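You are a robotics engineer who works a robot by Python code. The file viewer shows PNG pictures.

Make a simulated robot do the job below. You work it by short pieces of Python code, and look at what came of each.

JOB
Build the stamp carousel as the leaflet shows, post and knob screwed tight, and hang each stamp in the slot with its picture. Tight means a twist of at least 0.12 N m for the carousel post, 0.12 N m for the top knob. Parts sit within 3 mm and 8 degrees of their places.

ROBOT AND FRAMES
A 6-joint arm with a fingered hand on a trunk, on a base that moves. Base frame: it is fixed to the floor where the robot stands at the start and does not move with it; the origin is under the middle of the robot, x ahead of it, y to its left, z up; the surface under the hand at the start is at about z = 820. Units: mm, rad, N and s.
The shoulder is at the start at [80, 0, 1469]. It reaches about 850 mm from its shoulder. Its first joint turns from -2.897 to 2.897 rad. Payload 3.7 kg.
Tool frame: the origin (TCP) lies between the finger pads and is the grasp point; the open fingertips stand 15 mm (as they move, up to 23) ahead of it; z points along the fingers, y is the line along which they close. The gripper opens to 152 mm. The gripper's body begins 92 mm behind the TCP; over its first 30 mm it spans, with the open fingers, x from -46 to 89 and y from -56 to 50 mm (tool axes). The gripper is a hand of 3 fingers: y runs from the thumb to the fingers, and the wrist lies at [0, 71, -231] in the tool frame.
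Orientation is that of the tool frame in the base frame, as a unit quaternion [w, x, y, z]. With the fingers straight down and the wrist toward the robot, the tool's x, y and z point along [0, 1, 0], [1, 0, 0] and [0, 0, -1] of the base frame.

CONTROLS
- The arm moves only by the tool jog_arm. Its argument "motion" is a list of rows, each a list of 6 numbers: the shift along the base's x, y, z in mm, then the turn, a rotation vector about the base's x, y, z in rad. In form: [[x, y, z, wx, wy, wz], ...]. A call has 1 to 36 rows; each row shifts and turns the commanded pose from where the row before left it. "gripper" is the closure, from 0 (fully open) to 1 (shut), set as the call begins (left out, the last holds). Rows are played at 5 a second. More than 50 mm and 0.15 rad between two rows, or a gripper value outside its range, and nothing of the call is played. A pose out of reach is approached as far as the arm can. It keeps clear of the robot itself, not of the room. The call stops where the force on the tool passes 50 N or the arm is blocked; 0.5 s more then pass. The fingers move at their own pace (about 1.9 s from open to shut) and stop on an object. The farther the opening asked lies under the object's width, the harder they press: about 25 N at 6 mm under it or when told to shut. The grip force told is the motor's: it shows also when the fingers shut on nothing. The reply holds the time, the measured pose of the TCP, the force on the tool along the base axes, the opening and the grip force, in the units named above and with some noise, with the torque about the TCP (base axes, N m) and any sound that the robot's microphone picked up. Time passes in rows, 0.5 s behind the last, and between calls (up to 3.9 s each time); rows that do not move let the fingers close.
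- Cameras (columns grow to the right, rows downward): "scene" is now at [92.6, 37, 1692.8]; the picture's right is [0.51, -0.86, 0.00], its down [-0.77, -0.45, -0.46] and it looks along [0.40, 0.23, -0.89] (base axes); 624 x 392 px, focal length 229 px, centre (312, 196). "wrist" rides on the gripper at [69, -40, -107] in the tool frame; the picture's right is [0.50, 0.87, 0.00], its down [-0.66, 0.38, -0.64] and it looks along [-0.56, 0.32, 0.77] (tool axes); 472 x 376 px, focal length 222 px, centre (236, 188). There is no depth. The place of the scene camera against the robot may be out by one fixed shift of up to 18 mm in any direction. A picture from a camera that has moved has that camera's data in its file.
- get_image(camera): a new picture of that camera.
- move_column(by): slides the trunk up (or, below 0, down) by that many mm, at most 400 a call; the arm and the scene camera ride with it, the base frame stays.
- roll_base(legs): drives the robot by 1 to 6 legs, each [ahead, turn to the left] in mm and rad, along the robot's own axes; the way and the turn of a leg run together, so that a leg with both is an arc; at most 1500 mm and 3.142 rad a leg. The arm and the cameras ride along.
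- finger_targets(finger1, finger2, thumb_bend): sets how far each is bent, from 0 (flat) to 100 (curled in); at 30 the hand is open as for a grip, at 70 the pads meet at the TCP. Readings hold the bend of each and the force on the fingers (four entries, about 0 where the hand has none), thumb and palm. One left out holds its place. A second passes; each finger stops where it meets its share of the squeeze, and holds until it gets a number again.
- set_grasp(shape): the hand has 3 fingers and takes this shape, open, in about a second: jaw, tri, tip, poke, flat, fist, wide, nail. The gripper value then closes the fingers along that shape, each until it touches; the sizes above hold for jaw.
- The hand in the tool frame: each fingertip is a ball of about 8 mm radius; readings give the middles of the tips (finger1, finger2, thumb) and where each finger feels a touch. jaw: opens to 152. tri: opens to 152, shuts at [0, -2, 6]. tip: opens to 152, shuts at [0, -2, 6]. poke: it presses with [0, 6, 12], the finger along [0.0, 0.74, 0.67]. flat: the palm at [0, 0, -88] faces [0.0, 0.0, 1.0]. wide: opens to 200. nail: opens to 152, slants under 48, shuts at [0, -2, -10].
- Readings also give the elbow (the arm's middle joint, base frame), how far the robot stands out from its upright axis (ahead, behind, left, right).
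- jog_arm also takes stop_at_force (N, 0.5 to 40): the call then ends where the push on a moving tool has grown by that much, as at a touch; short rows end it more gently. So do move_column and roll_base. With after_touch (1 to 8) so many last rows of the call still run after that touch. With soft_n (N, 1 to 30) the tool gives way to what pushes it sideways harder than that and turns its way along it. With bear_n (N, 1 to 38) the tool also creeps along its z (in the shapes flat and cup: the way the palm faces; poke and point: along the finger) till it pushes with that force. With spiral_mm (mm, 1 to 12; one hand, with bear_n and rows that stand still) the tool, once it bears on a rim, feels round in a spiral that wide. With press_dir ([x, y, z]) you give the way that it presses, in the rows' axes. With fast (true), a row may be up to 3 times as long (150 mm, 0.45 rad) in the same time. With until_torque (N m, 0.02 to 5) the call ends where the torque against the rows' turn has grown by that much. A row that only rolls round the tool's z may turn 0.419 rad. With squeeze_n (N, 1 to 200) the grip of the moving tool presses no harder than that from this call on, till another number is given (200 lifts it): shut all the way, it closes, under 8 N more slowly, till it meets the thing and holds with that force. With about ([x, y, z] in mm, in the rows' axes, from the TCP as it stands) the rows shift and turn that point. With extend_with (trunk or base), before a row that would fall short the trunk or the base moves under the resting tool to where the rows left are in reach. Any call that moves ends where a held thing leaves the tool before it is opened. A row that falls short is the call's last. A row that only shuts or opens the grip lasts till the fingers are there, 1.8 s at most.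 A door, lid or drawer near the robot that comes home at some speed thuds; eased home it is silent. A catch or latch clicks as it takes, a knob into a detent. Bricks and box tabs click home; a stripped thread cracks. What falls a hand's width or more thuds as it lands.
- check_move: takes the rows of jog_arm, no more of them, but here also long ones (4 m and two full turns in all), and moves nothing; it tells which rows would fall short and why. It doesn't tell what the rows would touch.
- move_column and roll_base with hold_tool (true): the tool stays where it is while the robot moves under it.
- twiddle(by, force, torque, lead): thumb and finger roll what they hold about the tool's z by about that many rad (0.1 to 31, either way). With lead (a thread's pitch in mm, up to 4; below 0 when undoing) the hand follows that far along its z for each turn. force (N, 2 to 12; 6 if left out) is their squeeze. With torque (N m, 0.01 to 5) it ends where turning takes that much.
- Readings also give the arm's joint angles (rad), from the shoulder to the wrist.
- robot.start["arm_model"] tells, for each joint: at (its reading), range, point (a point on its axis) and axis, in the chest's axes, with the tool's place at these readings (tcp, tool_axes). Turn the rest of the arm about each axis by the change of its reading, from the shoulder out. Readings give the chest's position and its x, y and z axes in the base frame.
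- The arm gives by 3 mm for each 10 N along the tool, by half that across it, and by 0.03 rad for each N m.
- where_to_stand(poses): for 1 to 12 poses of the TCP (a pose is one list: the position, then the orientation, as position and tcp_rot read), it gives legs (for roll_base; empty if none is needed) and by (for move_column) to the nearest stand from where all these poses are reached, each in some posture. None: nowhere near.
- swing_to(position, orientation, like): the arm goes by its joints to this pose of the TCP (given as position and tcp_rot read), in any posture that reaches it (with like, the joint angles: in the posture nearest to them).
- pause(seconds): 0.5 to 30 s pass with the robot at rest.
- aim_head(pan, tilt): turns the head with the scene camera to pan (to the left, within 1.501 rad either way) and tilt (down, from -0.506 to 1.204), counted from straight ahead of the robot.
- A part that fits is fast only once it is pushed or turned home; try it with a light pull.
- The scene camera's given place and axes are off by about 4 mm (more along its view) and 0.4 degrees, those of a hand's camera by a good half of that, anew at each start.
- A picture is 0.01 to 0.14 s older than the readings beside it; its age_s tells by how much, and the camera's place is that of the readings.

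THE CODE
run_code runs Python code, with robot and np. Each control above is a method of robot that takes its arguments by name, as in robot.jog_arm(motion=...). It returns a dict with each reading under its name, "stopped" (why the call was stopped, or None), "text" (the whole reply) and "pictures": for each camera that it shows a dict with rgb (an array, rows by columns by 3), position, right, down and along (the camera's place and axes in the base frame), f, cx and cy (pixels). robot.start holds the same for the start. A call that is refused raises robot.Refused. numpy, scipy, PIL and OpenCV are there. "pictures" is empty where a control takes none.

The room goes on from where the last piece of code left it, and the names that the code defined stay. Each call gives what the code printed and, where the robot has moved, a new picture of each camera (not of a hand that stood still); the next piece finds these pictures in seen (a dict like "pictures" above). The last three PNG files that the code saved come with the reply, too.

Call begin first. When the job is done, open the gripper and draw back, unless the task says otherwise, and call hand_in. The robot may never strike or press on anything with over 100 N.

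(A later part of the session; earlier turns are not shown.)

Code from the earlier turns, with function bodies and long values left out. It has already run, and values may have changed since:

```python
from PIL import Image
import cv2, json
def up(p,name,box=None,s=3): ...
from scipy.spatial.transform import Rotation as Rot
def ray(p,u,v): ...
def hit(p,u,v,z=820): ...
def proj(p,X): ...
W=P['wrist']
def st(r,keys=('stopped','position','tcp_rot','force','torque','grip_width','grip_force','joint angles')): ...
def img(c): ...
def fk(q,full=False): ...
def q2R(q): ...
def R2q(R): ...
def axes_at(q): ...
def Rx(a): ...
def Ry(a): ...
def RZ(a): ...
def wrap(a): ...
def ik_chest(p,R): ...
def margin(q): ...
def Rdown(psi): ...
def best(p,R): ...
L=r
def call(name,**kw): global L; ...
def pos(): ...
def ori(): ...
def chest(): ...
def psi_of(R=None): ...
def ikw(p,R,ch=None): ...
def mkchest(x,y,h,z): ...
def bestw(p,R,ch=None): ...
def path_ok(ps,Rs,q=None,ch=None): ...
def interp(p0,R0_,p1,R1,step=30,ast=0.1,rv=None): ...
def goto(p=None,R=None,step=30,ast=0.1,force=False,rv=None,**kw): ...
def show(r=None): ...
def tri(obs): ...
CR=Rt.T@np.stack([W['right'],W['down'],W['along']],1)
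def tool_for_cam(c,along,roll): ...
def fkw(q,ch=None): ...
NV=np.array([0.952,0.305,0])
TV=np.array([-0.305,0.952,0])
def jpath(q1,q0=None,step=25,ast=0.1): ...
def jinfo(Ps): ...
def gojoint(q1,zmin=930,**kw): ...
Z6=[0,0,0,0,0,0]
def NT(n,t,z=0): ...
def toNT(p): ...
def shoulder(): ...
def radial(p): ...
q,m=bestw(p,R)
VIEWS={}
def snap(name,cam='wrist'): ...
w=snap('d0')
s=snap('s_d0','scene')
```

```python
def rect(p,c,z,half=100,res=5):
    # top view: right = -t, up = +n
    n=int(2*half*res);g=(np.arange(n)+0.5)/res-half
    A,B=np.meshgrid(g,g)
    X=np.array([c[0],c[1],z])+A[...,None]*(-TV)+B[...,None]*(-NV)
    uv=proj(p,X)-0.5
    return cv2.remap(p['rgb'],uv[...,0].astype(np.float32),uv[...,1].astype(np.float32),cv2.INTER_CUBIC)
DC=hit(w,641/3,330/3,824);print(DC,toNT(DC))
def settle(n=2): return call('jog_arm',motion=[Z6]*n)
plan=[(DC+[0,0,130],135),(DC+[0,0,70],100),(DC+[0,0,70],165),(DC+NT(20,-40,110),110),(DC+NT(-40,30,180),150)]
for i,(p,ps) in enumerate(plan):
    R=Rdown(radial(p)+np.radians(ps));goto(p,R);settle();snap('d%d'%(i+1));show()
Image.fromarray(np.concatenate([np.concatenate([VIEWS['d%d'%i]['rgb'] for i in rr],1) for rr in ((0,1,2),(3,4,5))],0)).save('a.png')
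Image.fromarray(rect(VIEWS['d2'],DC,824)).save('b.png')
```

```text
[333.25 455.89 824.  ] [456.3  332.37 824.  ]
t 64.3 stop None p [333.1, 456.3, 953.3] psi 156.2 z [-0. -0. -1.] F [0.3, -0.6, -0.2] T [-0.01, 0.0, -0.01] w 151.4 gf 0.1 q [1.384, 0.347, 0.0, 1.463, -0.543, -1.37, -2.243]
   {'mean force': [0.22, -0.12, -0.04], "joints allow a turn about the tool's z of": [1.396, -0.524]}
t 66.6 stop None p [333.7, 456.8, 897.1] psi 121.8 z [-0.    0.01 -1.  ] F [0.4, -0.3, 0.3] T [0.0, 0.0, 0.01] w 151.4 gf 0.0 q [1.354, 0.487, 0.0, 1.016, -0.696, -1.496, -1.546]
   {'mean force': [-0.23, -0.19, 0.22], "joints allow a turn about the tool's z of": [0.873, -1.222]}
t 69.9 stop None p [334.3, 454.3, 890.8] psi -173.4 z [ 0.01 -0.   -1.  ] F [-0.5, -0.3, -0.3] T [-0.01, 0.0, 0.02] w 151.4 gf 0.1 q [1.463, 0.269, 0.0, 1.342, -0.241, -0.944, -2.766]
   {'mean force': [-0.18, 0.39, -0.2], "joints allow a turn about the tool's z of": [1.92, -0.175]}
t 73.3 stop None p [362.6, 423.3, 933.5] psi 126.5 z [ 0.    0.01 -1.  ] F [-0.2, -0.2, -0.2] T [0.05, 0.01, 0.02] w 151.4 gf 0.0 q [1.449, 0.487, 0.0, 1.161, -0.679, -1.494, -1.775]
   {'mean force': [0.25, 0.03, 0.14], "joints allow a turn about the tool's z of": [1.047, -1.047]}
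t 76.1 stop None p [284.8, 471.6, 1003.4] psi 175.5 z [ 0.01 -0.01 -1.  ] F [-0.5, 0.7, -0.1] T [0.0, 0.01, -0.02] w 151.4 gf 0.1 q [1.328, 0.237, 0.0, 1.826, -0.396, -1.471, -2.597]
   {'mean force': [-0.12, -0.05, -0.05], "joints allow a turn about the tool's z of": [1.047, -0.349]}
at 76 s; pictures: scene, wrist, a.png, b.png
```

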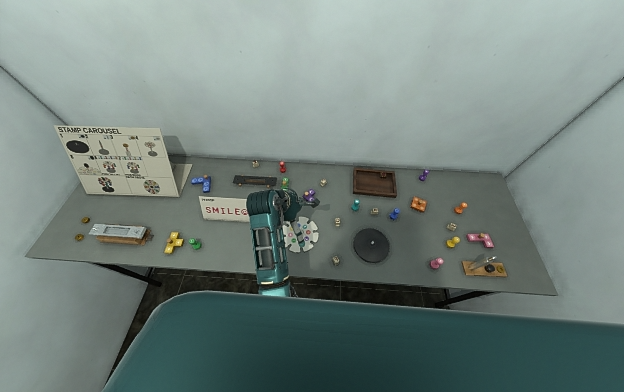

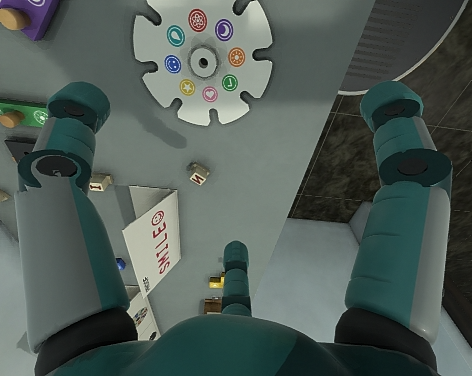

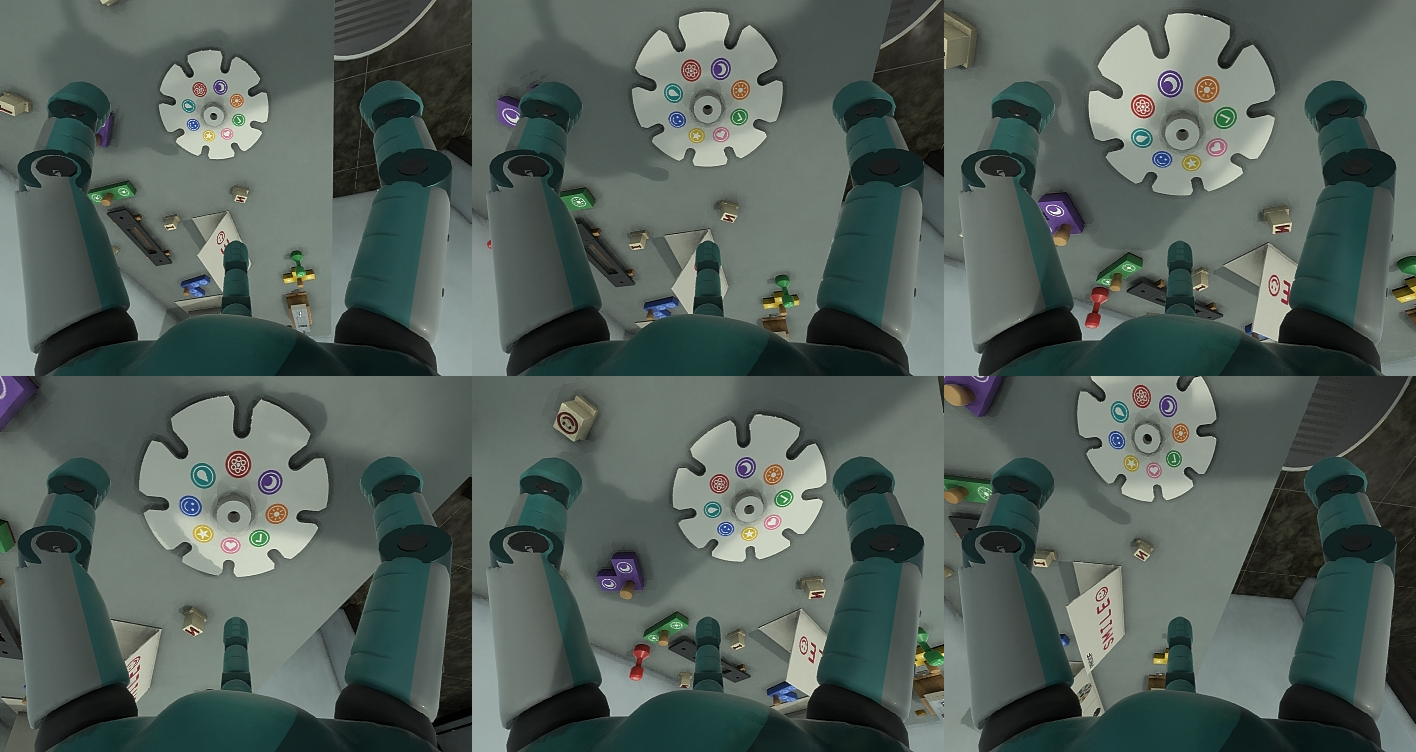

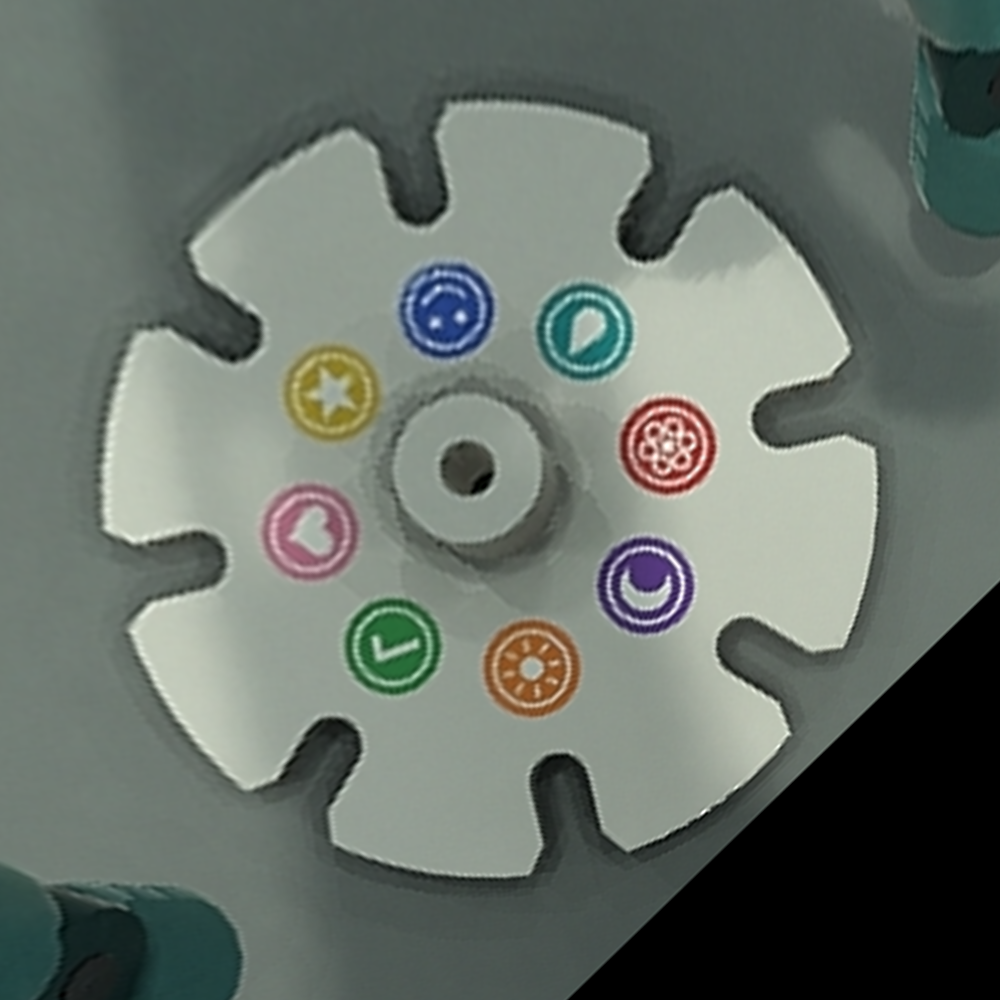

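```python
for i,(dn,dt,dz,tilt) in enumerate([(0,-60,120,0.35),(-30,-110,110,0.6)]):
    p=DC+NT(dn,dt,dz);R=Rdown(radial(p)+np.radians(140))
    ax=R@np.array([0.5,0.866,0]);R=Rot.from_rotvec(ax*tilt*(1 if i==0 else -0.5)).as_matrix()@R
    try: goto(p,R);settle();snap('d%d'%(i+6));show()
    except Exception as e: print(e)
VIEWS['W']=W
from scipy.optimize import least_squares
from scipy import ndimage as ndi
NAMES=['red','teal','blue','yellow','pink','green','orange','purple']
def rect_xy(c,u,v,half,res): return np.array([c[0],c[1],0.])+(u/res-half)*(-TV)+(v/res-half)*(-NV)
def marks(p,c,z,ang0,rm=36.7,half=70,res=4):
    im=rect(p,c,z,half,res).astype(float)
    ch=im-im.mean(2,keepdims=True);g=np.linalg.norm(ch-np.median(ch.reshape(-1,3),0),axis=2)
    out={}
    yy,xx=np.mgrid[:im.shape[0],:im.shape[1]]+0.5
    for k,nm in enumerate(NAMES):
        a=ang0+k*np.pi/4;d=np.array([np.cos(a),np.sin(a),0])*rm
        u=(half-d@TV)*res;v=(half-d@NV)*res
        for it in range(3):
            win=np.hypot(xx-u,yy-v)<(14 if it==0 else 12)*res
            th=0.4*np.percentile(g[win],85)
            m=(g>th)&win
            lab,n=ndi.label(ndi.binary_closing(m,iterations=3))
            if n==0: break
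            big=np.argmax(np.bincount(lab.ravel())[1:])+1
            pts=np.argwhere(lab==big)[:,::-1].astype(np.int32)
            hull=cv2.convexHull(pts);M=cv2.moments(hull)
            if M['m00']==0: break
            u=M['m10']/M['m00']+0.5;v=M['m01']/M['m00']+0.5
        else:
            rad=np.sqrt(M['m00']/np.pi)/res
            X=rect_xy(c,u,v,half,res);X[2]=z
            uv=proj(p,X)
            if 8<rad<11.5 and 8<uv[0]<p['cx']*2-8 and 8<uv[1]<p['cy']*2-8: out[k]=(uv,X,rad)
    return out
d=rect_xy(DC,668,445,100,5)-rect_xy(DC,488,489,100,5);ANG=np.arctan2(d[1],d[0]);print(np.degrees(ANG))
OBS={}
for k in ['W']+['d%d'%i for i in range(8)]:
    if k in VIEWS:
        o=marks(VIEWS[k],DC,824,ANG);OBS[k]=o
        if o: print(k,len(o),np.mean([x[1] for x in o.values()],0),np.mean([x[2] for x in o.values()]))
```

```text
t 78.2 stop None p [354.7, 400.8, 944.1] psi 155.6 z [ 0.02 -0.33 -0.94] F [0.2, -0.4, 0.3] T [-0.02, -0.02, -0.01] w 151.4 gf 0.1 q [1.36, 0.424, 0.0, 1.21, -0.867, -1.347, -2.21]
   {'mean force': [0.11, -0.04, -0.06], "joints allow a turn about the tool's z of": [1.047, -0.524]}
t 80.5 stop None p [336.3, 340.7, 934.4] psi 148.1 z [ 0.01  0.29 -0.96] F [-1.1, 0.4, 0.2] T [-0.02, 0.02, 0.0] w 151.4 gf 0.1 q [1.822, 0.209, 0.0, 1.6, -0.154, -1.234, -2.409]
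   {'mean force': [0.07, 0.14, 0.01], "joints allow a turn about the tool's z of": [1.571, -0.349]}
-58.49940831644712
W 8 [330.92 455.69 824.  ] 9.836937327127618
d0 8 [332.47 460.75 824.  ] 9.94128654813254
d1 8 [332.67 461.75 824.  ] 9.877703834768013
d2 8 [334.6  458.62 824.  ] 9.867462580702268
d3 8 [332.11 459.47 824.  ] 9.951692777198536
d4 8 [333.33 459.72 824.  ] 9.92304283486515
d5 8 [330.92 460.94 824.  ] 9.909522462411205
d6 8 [332.21 459.96 824.  ] 9.854899811787496
d7 8 [332.36 459.4  824.  ] 9.97588048746516
at 81 s; pictures: scene, wrist
```

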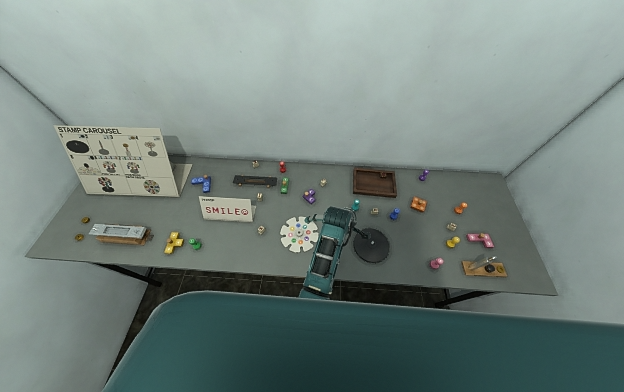

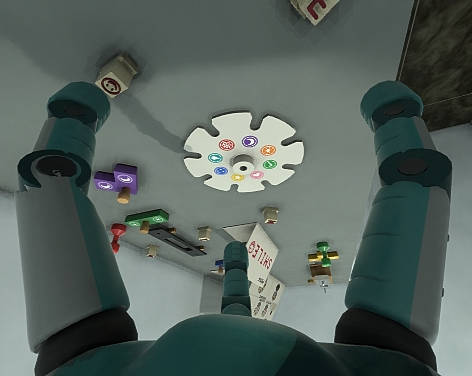

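```python
def corr(p,x):
    C=np.stack([p['right'],p['down'],p['along']],1).astype(float)
    U,_,V=np.linalg.svd(C);C=U@V
    q=dict(p);q['position']=np.array(p['position'],float)+C@x[:3];C=C@Rot.from_rotvec(x[3:6]).as_matrix()
    q['right'],q['down'],q['along']=C.T
    if len(x)>6: q['f']=p['f']*(1+x[6])
    return q
def resid(x,keys,usef=False,prior=True):
    out=[]
    for k in keys:
        q=corr(VIEWS[k],x[:7] if usef else x[:6])
        for j,(uv,_,_) in OBS[k].items():
            a=x[10]+j*np.pi/4;X=x[7:10]+x[11]*np.array([np.cos(a),np.sin(a),0])
            out+=list(proj(q,X)-uv)
    if prior: out+=list(x[:3]/2.5*0.5)+list(x[3:6]/0.005*0.5)+[x[6]*50]
    return np.array(out)
keys=list(OBS)
for usef in (False,True):
    x0=np.r_[np.zeros(7),DC,ANG,36.7]
    f=least_squares(resid,x0,args=(keys,usef));x=f.x
    print(x[:3],np.degrees(x[3:6]),x[6],x[7:10],np.degrees(x[10]),x[11]);e=resid(x,keys,usef,False).reshape(-1,8,2)
    print(np.sqrt((e**2).mean()));print(e.mean(1).T);print((e-e.mean(1,keepdims=True)).std((1,2)))
for k in keys:
    p=VIEWS[k]
    if 'tcp' in p: print(k,p['R'].T@(p['position']-p['tcp']),np.degrees(Rot.from_matrix(CR.T@p['R'].T@np.stack([p['right'],p['down'],p['along']],1)).as_rotvec()))
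```

```text
[ 2.01 -1.69 -1.53] [ 0.32 -0.32  0.2 ] 6.701927178591774e-24 [332.01 457.83 820.77] -59.1227568682839 37.29183304496695
0.5099499138669217
[[ 0.39  0.18  0.06  0.9   0.02 -0.89 -0.27 -0.29 -0.23]
 [ 0.32  0.18 -1.21  0.02  0.71 -0.24  0.3  -0.06 -0.02]]
[0.21 0.06 0.21 0.14 0.26 0.09 0.07 0.06 0.12]
[ 2.08 -2.32  1.09] [ 0.18 -0.38  0.22] -0.011563626516855222 [332.13 457.85 820.77] -59.155952306075406 37.249707710074915
0.4965944824475953
[[ 0.3   0.29  0.05  0.89 -0.02 -0.86 -0.28 -0.27 -0.2 ]
 [ 0.3   0.29 -1.22  0.07  0.65 -0.19  0.26 -0.1  -0.02]]
[0.15 0.05 0.24 0.12 0.19 0.09 0.1  0.07 0.1 ]
d0 [  68.64  -39.77 -106.49] [-0.04  0.16  0.08]
d1 [  68.06  -40.28 -105.26] [-0.2   0.17  0.13]
d2 [  70.37  -42.02 -105.46] [-0.09 -0.17 -0.18]
d3 [  70.42  -40.09 -107.39] [-0.07  0.1   0.09]
d4 [  69.69  -40.24 -107.56] [-0.06  0.12 -0.  ]
d5 [  69.15  -41.07 -106.89] [-0.19  0.03  0.09]
d6 [  70.36  -39.33 -106.63] [-0.06  0.01  0.05]
d7 [  70.72  -39.94 -107.89] [ 0.   -0.11  0.01]
at 81 s; pictures: none, as the robot has not moved
```

```python
W['tcp']=np.array(robot.start['position']);W['R']=q2R(robot.start['tcp_rot'])
CPn=np.array([69.3,-40,-107.]);e1=np.array([0.5,np.sqrt(.75),0]);ho=np.array([-np.sqrt(.75),0.5,0]);a40=np.radians(40)
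al=ho*np.sin(a40)+np.array([0,0,1.])*np.cos(a40);CRn=np.stack([e1,np.cross(al,e1),al],1);print(CRn)
def from_tcp(p):
    q=dict(p);q['position']=p['tcp']+p['R']@CPn;q['right'],q['down'],q['along']=(p['R']@CRn).T;return q
V0=dict(VIEWS)
for mode in ('tcp','avg'):
    for k in keys:
        q=from_tcp(V0[k])
        if mode=='avg':
            for kk in ('position','right','down','along'): q[kk]=(q[kk]+V0[k][kk])/2
        VIEWS[k]=q
    f=least_squares(resid,x0,args=(keys,False));x=f.x
    print(mode,x[:3],np.degrees(x[3:6]),x[6],x[7:10],np.degrees(x[10]),x[11]);e=resid(x,keys,False,False).reshape(-1,8,2)
    print(np.sqrt((e**2).mean()));print(e.mean(1).T);print((e-e.mean(1,keepdims=True)).std((1,2)))
VIEWS.update(V0)
for i in range(3):
    r=call('pause',seconds=0.5);p=img('wrist');print(r['position'],r['tcp_rot'],p['position'],p['along'].round(4).tolist(),r['joint angles'],r['chest position'])
```

```text
[[ 0.5  -0.66 -0.56]
 [ 0.87  0.38  0.32]
 [ 0.   -0.64  0.77]]
tcp [-0.35 -2.81 -2.68] [-0.29  0.08 -0.19] -1.0272614656611217e-21 [332.89 459.37 821.63] -58.57814605807415 37.47417706801243
0.5221229880839606
[[ 0.36  0.58  0.13 -0.1   0.47  0.14 -1.03 -0.08 -0.48]
 [ 0.24  0.14  0.38 -1.03  0.39  0.87  0.02 -0.4  -0.55]]
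[0.13 0.06 0.09 0.13 0.12 0.06 0.14 0.06 0.12]
avg [ 0.83 -2.27 -2.05] [ 0.02 -0.12  0.01] 4.238640958706332e-21 [332.44 458.6  821.19] -58.8511582524899 37.37422533882853
0.37584392320835114
[[ 0.38  0.38  0.1   0.4   0.25 -0.36 -0.66 -0.18 -0.36]
 [ 0.29  0.16 -0.41 -0.51  0.55  0.31  0.15 -0.22 -0.28]]
[0.16 0.06 0.1  0.12 0.18 0.05 0.08 0.05 0.11]
[336.4, 340.8, 934.5] [0.075, -0.471, 0.87, 0.127] [ 330.3  231.9 1014. ] [0.0432, 0.8369, -0.5455] [1.822, 0.209, 0.0, 1.599, -0.154, -1.234, -2.409] [-69.3, 212.9, 1465.2]
[336.4, 340.8, 934.5] [0.075, -0.471, 0.87, 0.127] [ 330.3  231.9 1014. ] [0.0433, 0.837, -0.5455] [1.822, 0.209, 0.0, 1.599, -0.154, -1.234, -2.409] [-69.3, 212.9, 1465.2]
[336.3, 340.7, 934.4] [0.075, -0.471, 0.87, 0.127] [ 330.3  231.8 1014. ] [0.0432, 0.837, -0.5454] [1.822, 0.209, 0.0, 1.599, -0.154, -1.234, -2.409] [-69.3, 212.8, 1465.2]
at 82 s; pictures: scene, wrist
```

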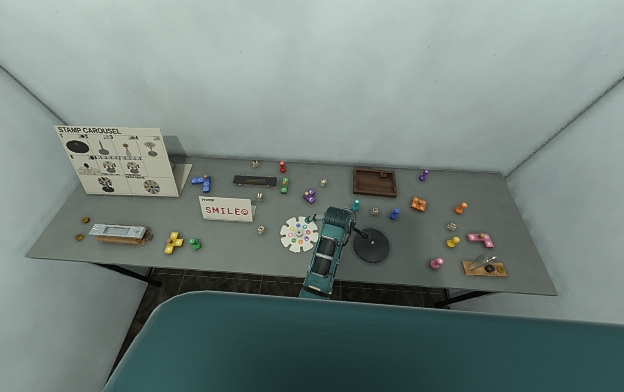

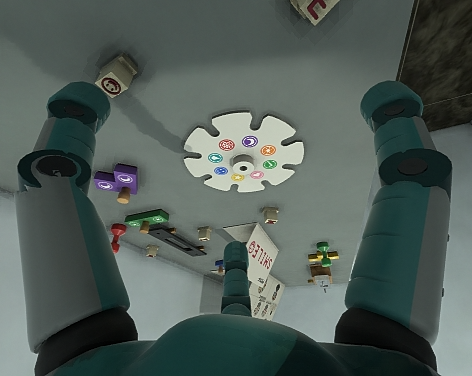

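```python
XC=x[:6].copy();DISC=x[7:10].copy();DANG=x[10];RM=x[11]
def calib(p):
    q=from_tcp(p)
    for kk in ('position','right','down','along'): q[kk]=(q[kk]+np.array(p[kk]))/2
    return corr(q,XC)
RAW=dict(VIEWS);VIEWS={k:(calib(v) if v['f']==222 else v) for k,v in RAW.items()}
def snap(name,cam='wrist'):
    r=robot.get_image(camera=cam);p=r['pictures'][cam]
    p['tcp']=pos();p['R']=ori();p['q']=L['joint angles'];RAW[name]=p
    VIEWS[name]=calib(p) if cam=='wrist' else p
    return VIEWS[name]
def down_at(p,rel): return Rdown(radial(p)+np.radians(rel))
def montage(names,fn='a.png',cols=3,s=1,box=None):
    ims=[VIEWS[n]['rgb'] if isinstance(n,str) else n for n in names]
    if box: ims=[i[box[1]:box[3],box[0]:box[2]] for i in ims]
    while len(ims)%cols: ims.append(np.zeros_like(ims[0]))
    up(np.concatenate([np.concatenate(ims[i:i+cols],1) for i in range(0,len(ims),cols)],0),fn,None,s)
p=NT(420,300,1020);goto(p,down_at(p,135))
call('roll_base',legs=[[-400,0]]);show();print(toNT(shoulder()),L['robot x, y, heading'])
BASE=np.array([387.,178,835])
for i,(dn,dt,dz,ps) in enumerate([(0,0,130,135),(0,0,70,95),(0,0,70,165),(-20,-90,60,130)]):
    p=BASE+NT(dn,dt,dz);goto(p,down_at(p,ps));settle();snap('b%d'%i);show()
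montage(['b0','b1','b2','b3'],cols=2,s=1.6)
```

```text
t 86.2 stop None p [428.2, 33.0, 1020.5] psi 152.2 z [ 0.01  0.   -1.  ] F [0.1, 0.1, 0.9] T [-0.04, -0.03, 0.0] w 151.4 gf 0.0 q [1.445, 0.279, 0.0, 1.831, -0.539, -1.628, -2.384]
[  -0.59  -93.66 1464.25] [54.6, -168.4, 1.88]
t 88.3 stop None p [386.1, 174.7, 964.5] psi 171.2 z [-0.  0. -1.] F [-0.4, 0.8, 0.3] T [0.04, 0.01, 0.01] w 151.4 gf 0.1 q [1.115, 0.319, 0.0, 1.552, -0.538, -1.426, -2.269]
   {'mean force': [-0.49, 0.03, 0.13], "joints allow a turn about the tool's z of": [1.047, -0.524]}
t 90.7 stop None p [386.9, 179.8, 905.7] psi 132.6 z [ 0. -0. -1.] F [-1.2, -0.4, 0.7] T [0.02, -0.01, 0.04] w 151.4 gf 0.0 q [1.07, 0.478, 0.0, 1.066, -0.698, -1.595, -1.503]
   {'mean force': [-0.25, -0.14, 0.0], "joints allow a turn about the tool's z of": [1.047, -1.396]}
t 94.2 stop None p [388.1, 179.8, 904.3] psi -157.8 z [-0.   -0.01 -1.  ] F [-0.3, 0.0, 0.3] T [0.02, -0.02, 0.01] w 151.4 gf 0.0 q [1.182, 0.253, 0.0, 1.422, -0.236, -1.019, -2.777]
   {'mean force': [0.28, 0.11, 0.1], "joints allow a turn about the tool's z of": [2.269, -0.175]}
t 96.8 stop None p [396.0, 84.9, 896.1] psi 155.9 z [ 0.01  0.   -1.  ] F [-0.7, -0.7, 0.4] T [0.01, -0.01, 0.03] w 151.4 gf 0.1 q [1.274, 0.194, 0.0, 1.471, -0.611, -1.304, -2.058]
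   {'mean force': [0.2, -0.45, 0.11], "joints allow a turn about the tool's z of": [1.396, -0.698]}
at 97 s; pictures: scene, wrist, a.png
```

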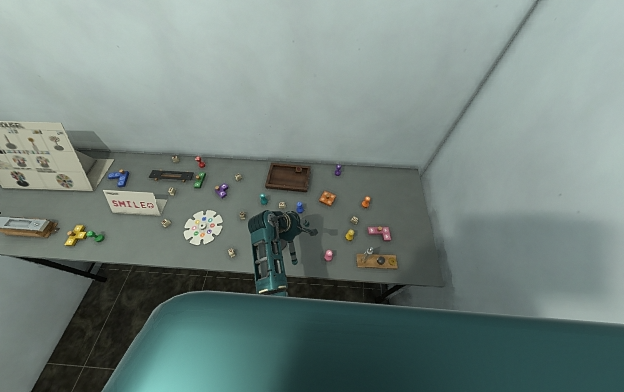

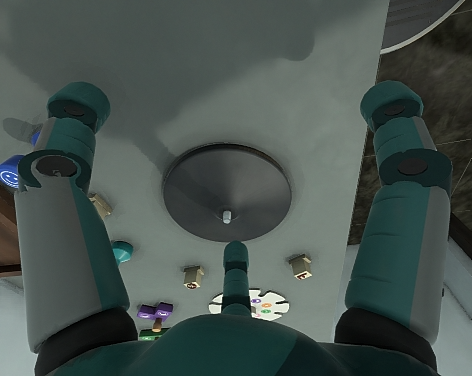

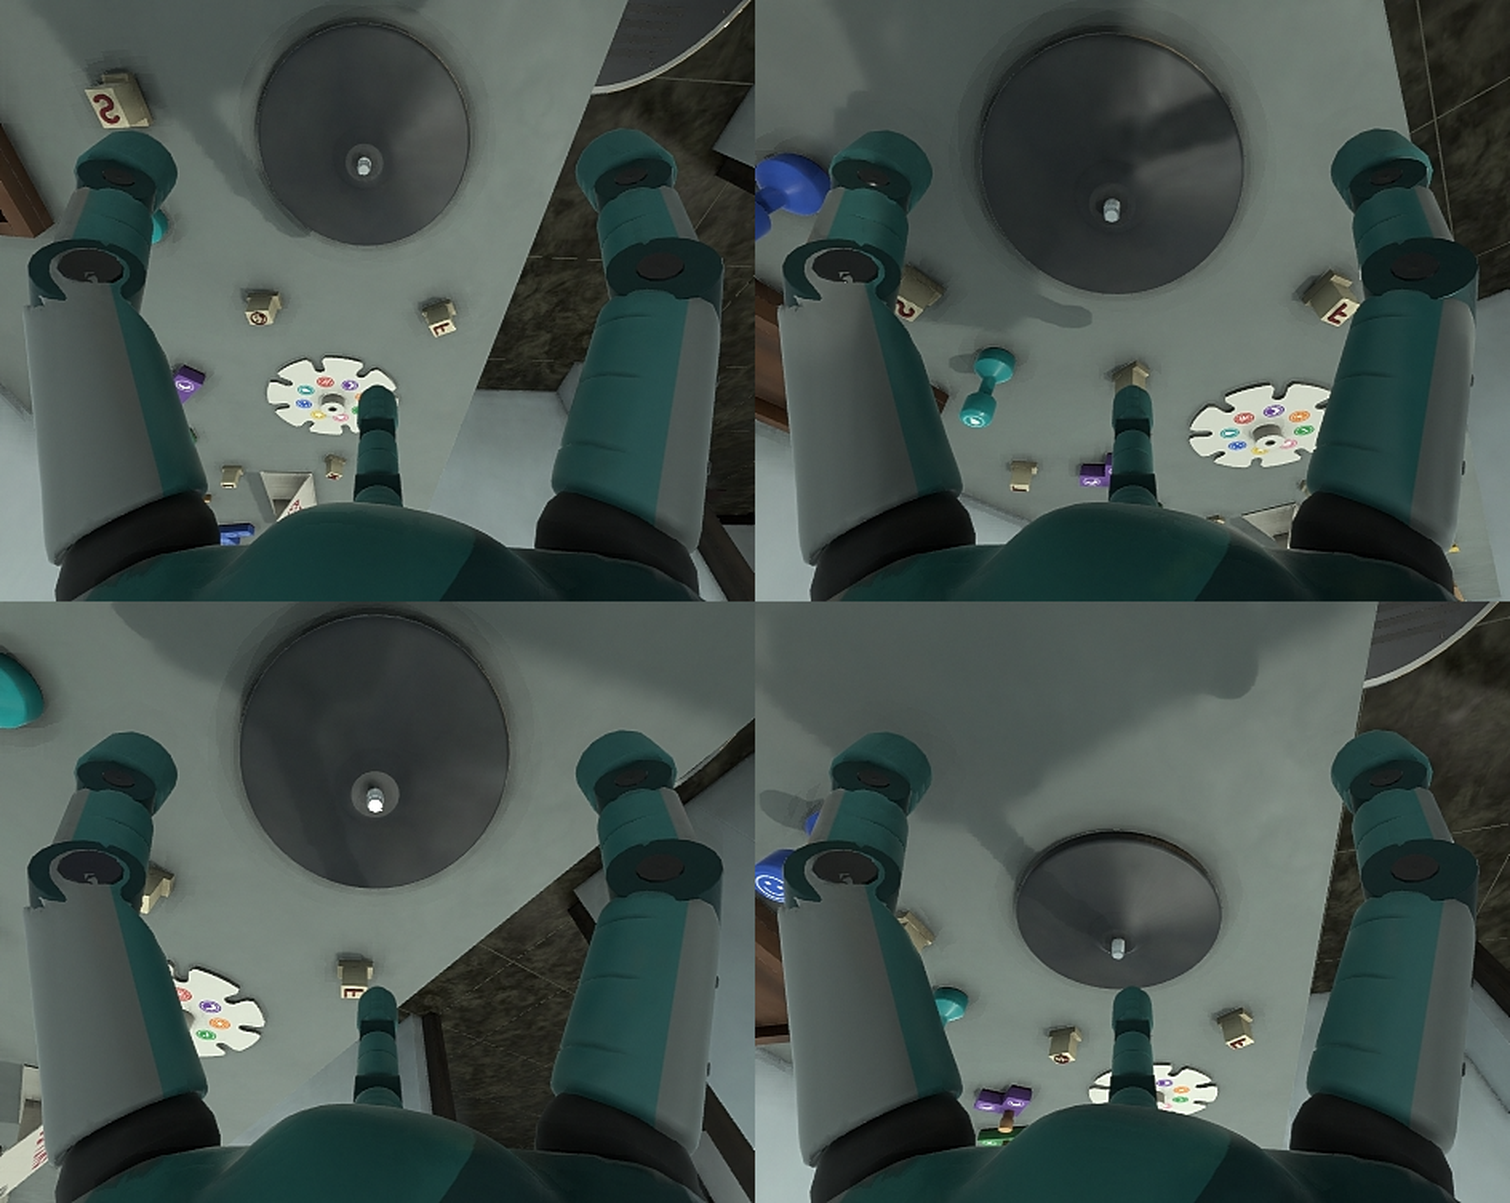

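```python
from PIL import ImageDraw
def zoom(name,X,h=20,s=10,marks=(),circles=(),grid=True):
    p=VIEWS[name] if isinstance(name,str) else name
    c=proj(p,X) if len(X)==3 else np.array(X);u0=int(round(c[0]))-h;v0=int(round(c[1]))-h
    im=Image.fromarray(p['rgb']).crop((u0,v0,u0+2*h,v0+2*h)).resize((2*h*s,2*h*s),Image.BICUBIC)
    d=ImageDraw.Draw(im)
    if grid:
        stp=10 if h>12 else 5
        for u in range((u0//stp+1)*stp,u0+2*h,stp): d.line([((u-u0)*s,0),((u-u0)*s,8)],fill='yellow');d.text(((u-u0)*s+2,8),str(u),fill='yellow')
        for v in range((v0//stp+1)*stp,v0+2*h,stp): d.line([(0,(v-v0)*s),(8,(v-v0)*s)],fill='yellow');d.text((10,(v-v0)*s-5),str(v),fill='yellow')
    for M in marks:
        a=(proj(p,M)-[u0,v0])*s;d.line([(a[0]-5,a[1]),(a[0]+5,a[1])],fill='red');d.line([(a[0],a[1]-5),(a[0],a[1]+5)],fill='red')
    for cc in circles:
        C,rad=cc[0],cc[1];Rc=cc[2] if len(cc)>2 else np.eye(3)
        t=np.linspace(0,2*np.pi,49);Q=np.array(C)+rad*np.stack([np.cos(t),np.sin(t),0*t],1)@Rc.T
        a=(proj(p,Q)-[u0,v0])*s
        for q_ in a: d.ellipse([q_[0]-.8,q_[1]-.8,q_[0]+.8,q_[1]+.8],fill='red')
    return np.array(im)
ST,e=tri([(VIEWS['b0'],364/1.6,169/1.6),(VIEWS['b1'],1112/1.6-472,215/1.6),(VIEWS['b2'],375/1.6,804/1.6-376),(VIEWS['b3'],1118/1.6-472,953/1.6-376)]);print(ST,np.array(e))
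montage([zoom('b%d'%i,ST,20,14,[ST],[(ST,3.5),(ST-[0,0,12],4),(ST-[0,0,12],12)]) for i in range(4)],cols=2)
```

```text
[395.15 174.43 849.09] [[-0.4 -0.1]
 [ 0.1 -0.8]
 [-0.2 -0.1]
 [ 0.3  0.4]]
at 97 s; pictures: a.png
```

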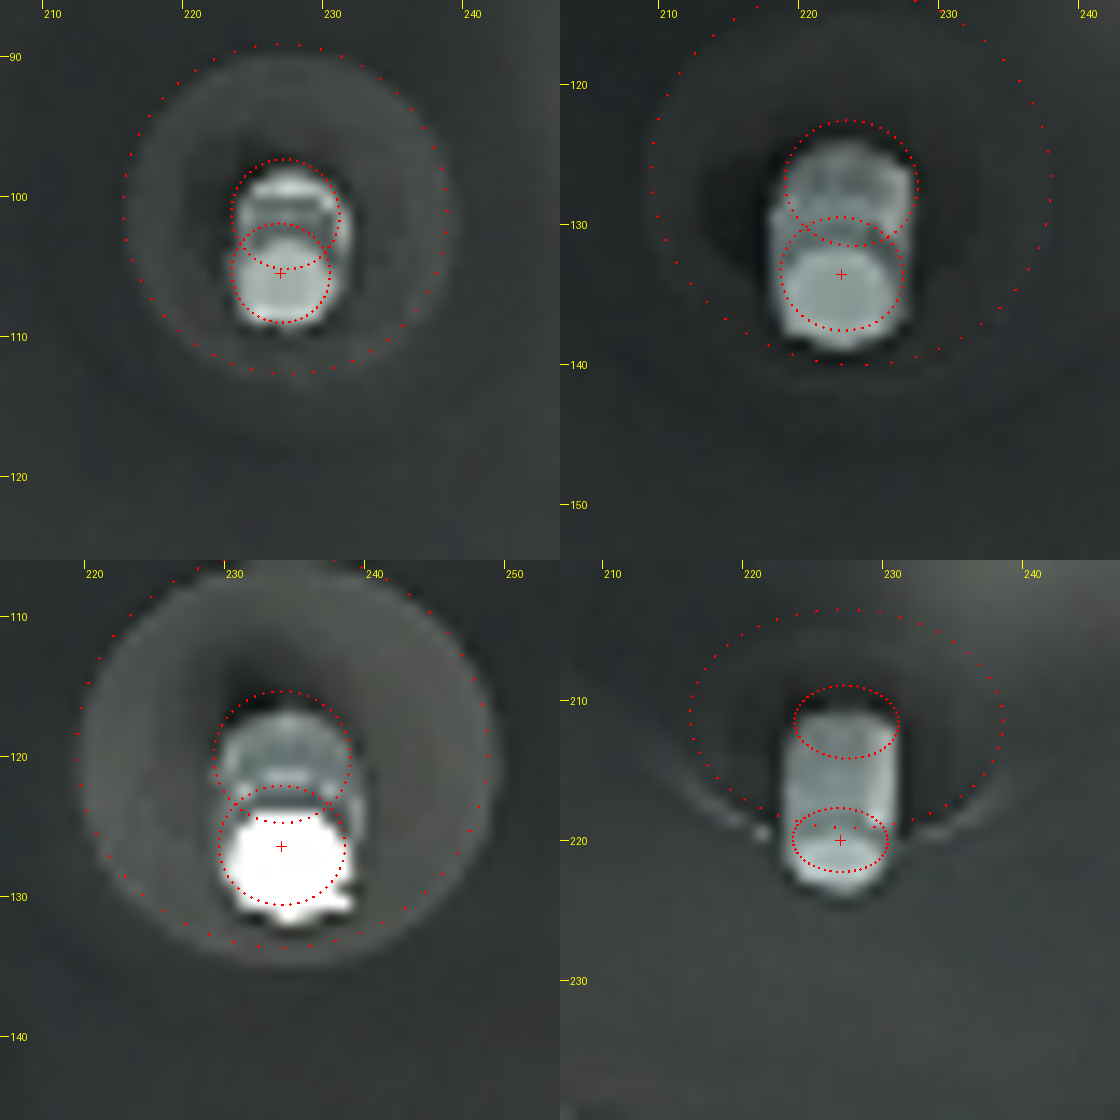

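```python
ST,e=tri([(VIEWS['b0'],227.3,106.2),(VIEWS['b1'],222.9,135.1),(VIEWS['b2'],234.4,127.8),(VIEWS['b3'],227.1,221.6)]);print(ST,toNT(ST),np.array(e))
p=pos();p[2]=1040;goto(p,down_at(p,135))
p=NT(360,-330,1045);goto(p,down_at(p,135));settle();show()
w=snap('r0');up(w,'a.png',None,3)
```

```text
[395.05 174.22 851.56] [429.22  45.37 851.56] [[-0.2  0.1]
 [ 0.1 -0.3]
 [ 0.  -0. ]
 [-0.1  0.1]]
t 101.3 stop None p [443.2, -204.5, 1045.3] psi 119.8 z [ 0. -0. -1.] F [-0.3, 0.3, -0.4] T [0.0, 0.01, 0.02] w 151.4 gf 0.0 q [2.011, 0.342, 0.0, 1.834, -0.545, -1.684, -2.421]
   {'mean force': [-0.04, -0.06, -0.21], "joints allow a turn about the tool's z of": [0.698, -0.524]}
at 101 s; pictures: scene, wrist, a.png
```

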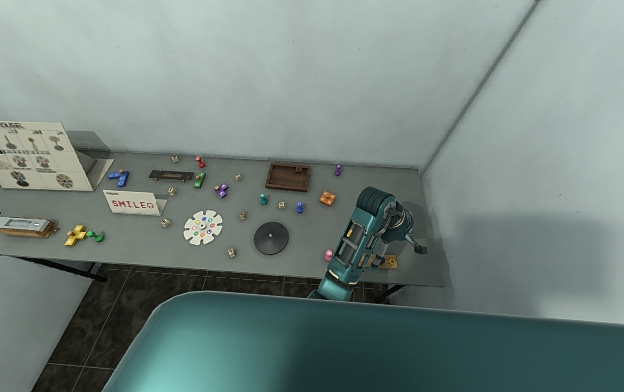

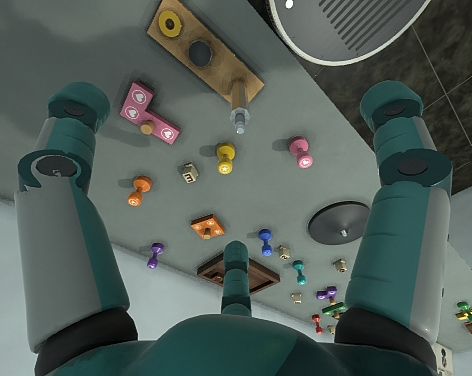

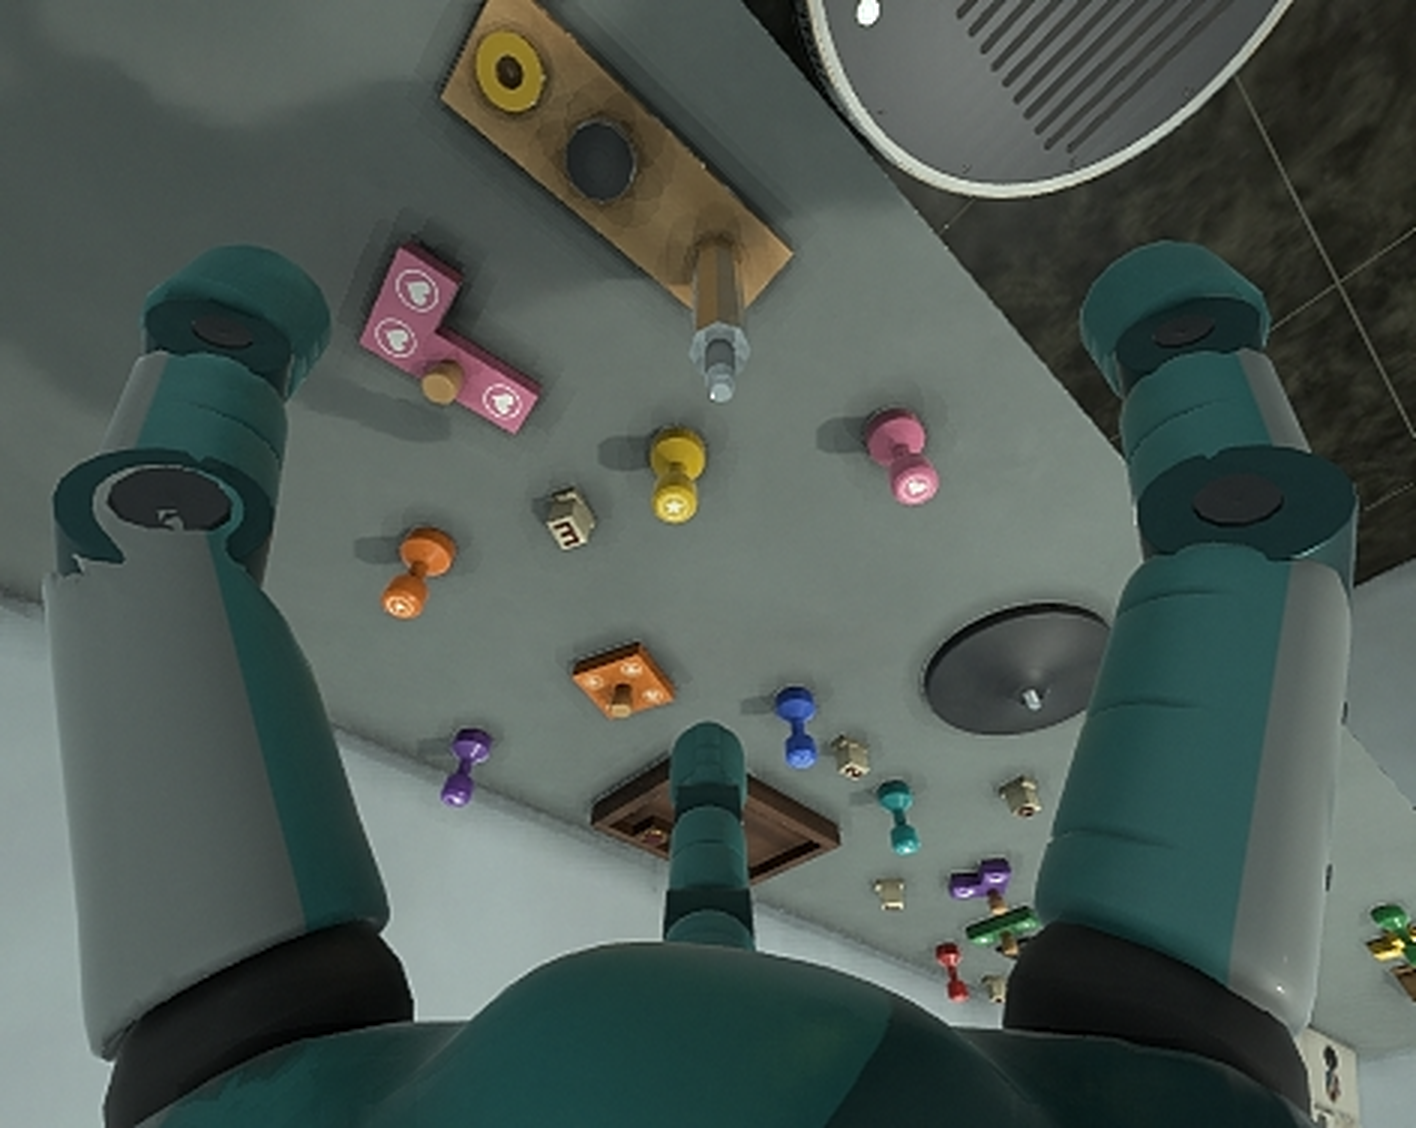

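```python
for i,(n,t,z,ps) in enumerate([(330,-400,1010,160),(400,-340,1010,110),(290,-390,1010,115)]):
    p=NT(n,t,z);goto(p,down_at(p,ps));settle();snap('r%d'%(i+1));show()
montage(['r0','r1','r2','r3'],cols=2,s=2,box=(90,0,400,250))
```

```text
t 103.0 stop None p [436.6, -280.8, 1008.9] psi 135.0 z [ 0. -0. -1.] F [-0.6, 0.0, -0.1] T [0.05, -0.01, 0.01] w 151.4 gf 0.1 q [2.25, 0.3, 0.0, 1.751, -0.267, -1.4, -2.768]
   {'mean force': [0.0, 0.05, -0.21], "joints allow a turn about the tool's z of": [1.222, -0.175]}
t 105.3 stop None p [484.3, -200.7, 1010.2] psi 96.3 z [ 0. -0. -1.] F [-0.9, -0.5, 0.5] T [0.01, 0.01, -0.01] w 151.4 gf 0.0 q [1.963, 0.489, 0.0, 1.447, -0.693, -1.726, -1.953]
   {'mean force': [0.32, -0.04, -0.02], "joints allow a turn about the tool's z of": [0.524, -1.047]}
t 107.4 stop None p [396.6, -281.8, 1008.5] psi 87.9 z [ 0.  0. -1.] F [0.4, -0.2, -0.1] T [-0.01, -0.01, 0.01] w 151.4 gf 0.0 q [2.192, 0.316, 0.0, 1.731, -0.681, -1.77, -2.082]
   {'mean force': [0.1, 0.2, 0.33], "joints allow a turn about the tool's z of": [0.349, -0.873]}
at 107 s; pictures: scene, wrist, a.png
```

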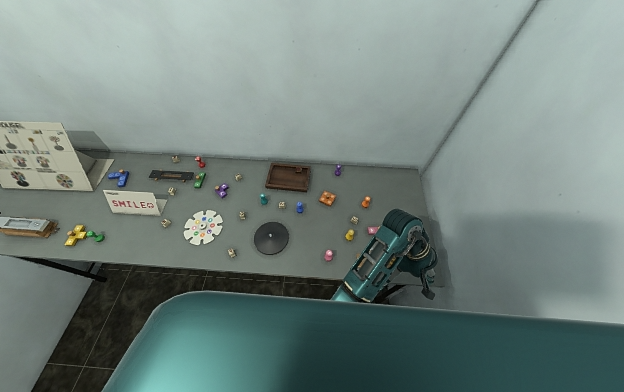

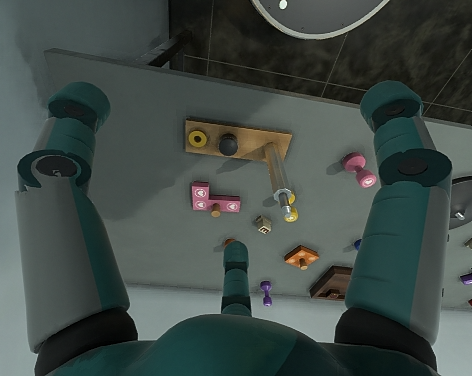

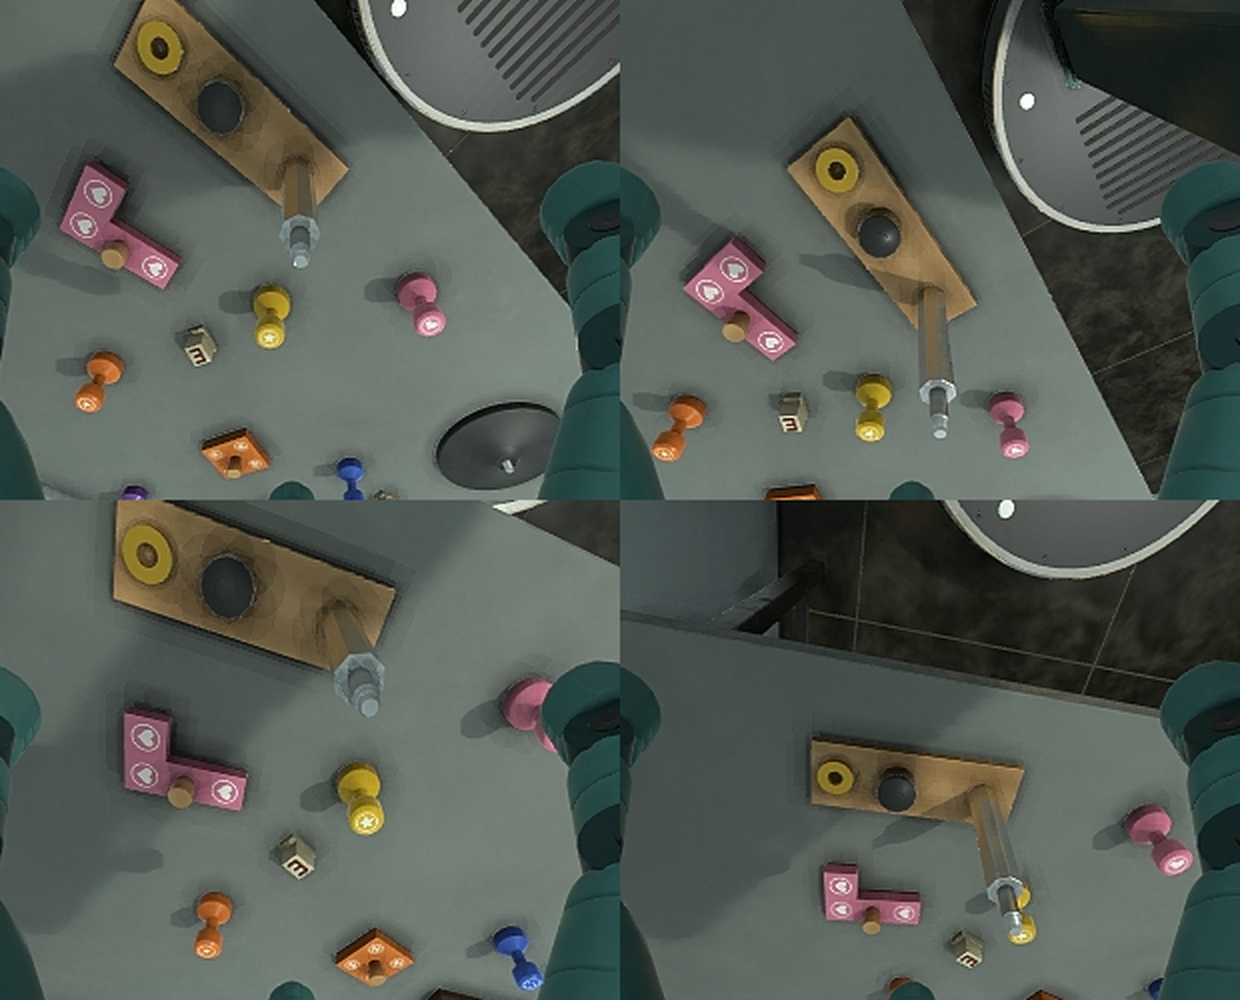

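```python
def mp(i,x,y): return (VIEWS['r%d'%i],90+(x-620*(i%2))/2,(y-500*(i//2))/2)
def T4(name,pts):
    X,e=tri([mp(i,*p) for i,p in enumerate(pts) if p]);print(name,X,toNT(X),np.abs(np.array(e)).max());return X
PTIP=T4('tip',[(301,261),(940,433),(370,708),(1016,930)])
PSH=T4('shoulder',[(300,234),(938,393),(359,681),(1005,893)])
KN=T4('knob',[(221,108),(880,237),(228,589),(896,793)])
WA=T4('washer',[(160,48),(837,170),(148,555),(835,778)])
YE=T4('yellow',[(270,338),(871,433),(366,822),(1022,936)])
PK=T4('pink',[(430,324),(1015,449),None,(1176,862)])
OR=T4('orange',[(88,404),(666,453),(208,950),None])
C1=T4('board corner',[(348,170),(977,305),(395,595),(1023,770)])
C2=T4('board corner',[(114,66),(789,166),(113,598),(811,804)])
montage([zoom('r%d'%i,PSH-[0,0,20],40,7,[PTIP,PSH],[(PTIP,3),(PSH,11),([PSH[0],PSH[1],C1[2]],11)]) for i in range(4)],cols=2)
montage([zoom('r%d'%i,(KN+WA)/2,40,7,[KN,WA],[(KN,14),(WA,15),(WA,5)]) for i in range(4)],'b.png',cols=2)
```

```text
tip [ 444.44 -195.88  961.22] [ 363.36 -322.04  961.22] 0.7
shoulder [ 444.13 -197.29  933.48] [ 362.64 -323.28  933.48] 1.0
knob [ 464.26 -256.92  842.11] [ 363.62 -386.19  842.11] 0.7
washer [ 478.54 -298.68  831.87] [ 364.47 -430.3   831.87] 0.4
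yellow [ 514.25 -119.11  876.85] [ 453.24 -270.24  876.85] 0.6
pink [405.88 -66.98 872.97] [ 365.97 -187.56  872.97] 0.4
orange [ 687.17 -137.69  874.71] [ 612.19 -340.67  874.71] 0.3
board corner [ 413.8  -181.17  825.48] [ 338.68 -298.68  825.48] 1.3
board corner [ 508.52 -306.69  827.9 ] [ 390.57 -447.07  827.9 ] 1.0
at 107 s; pictures: a.png, b.png
```

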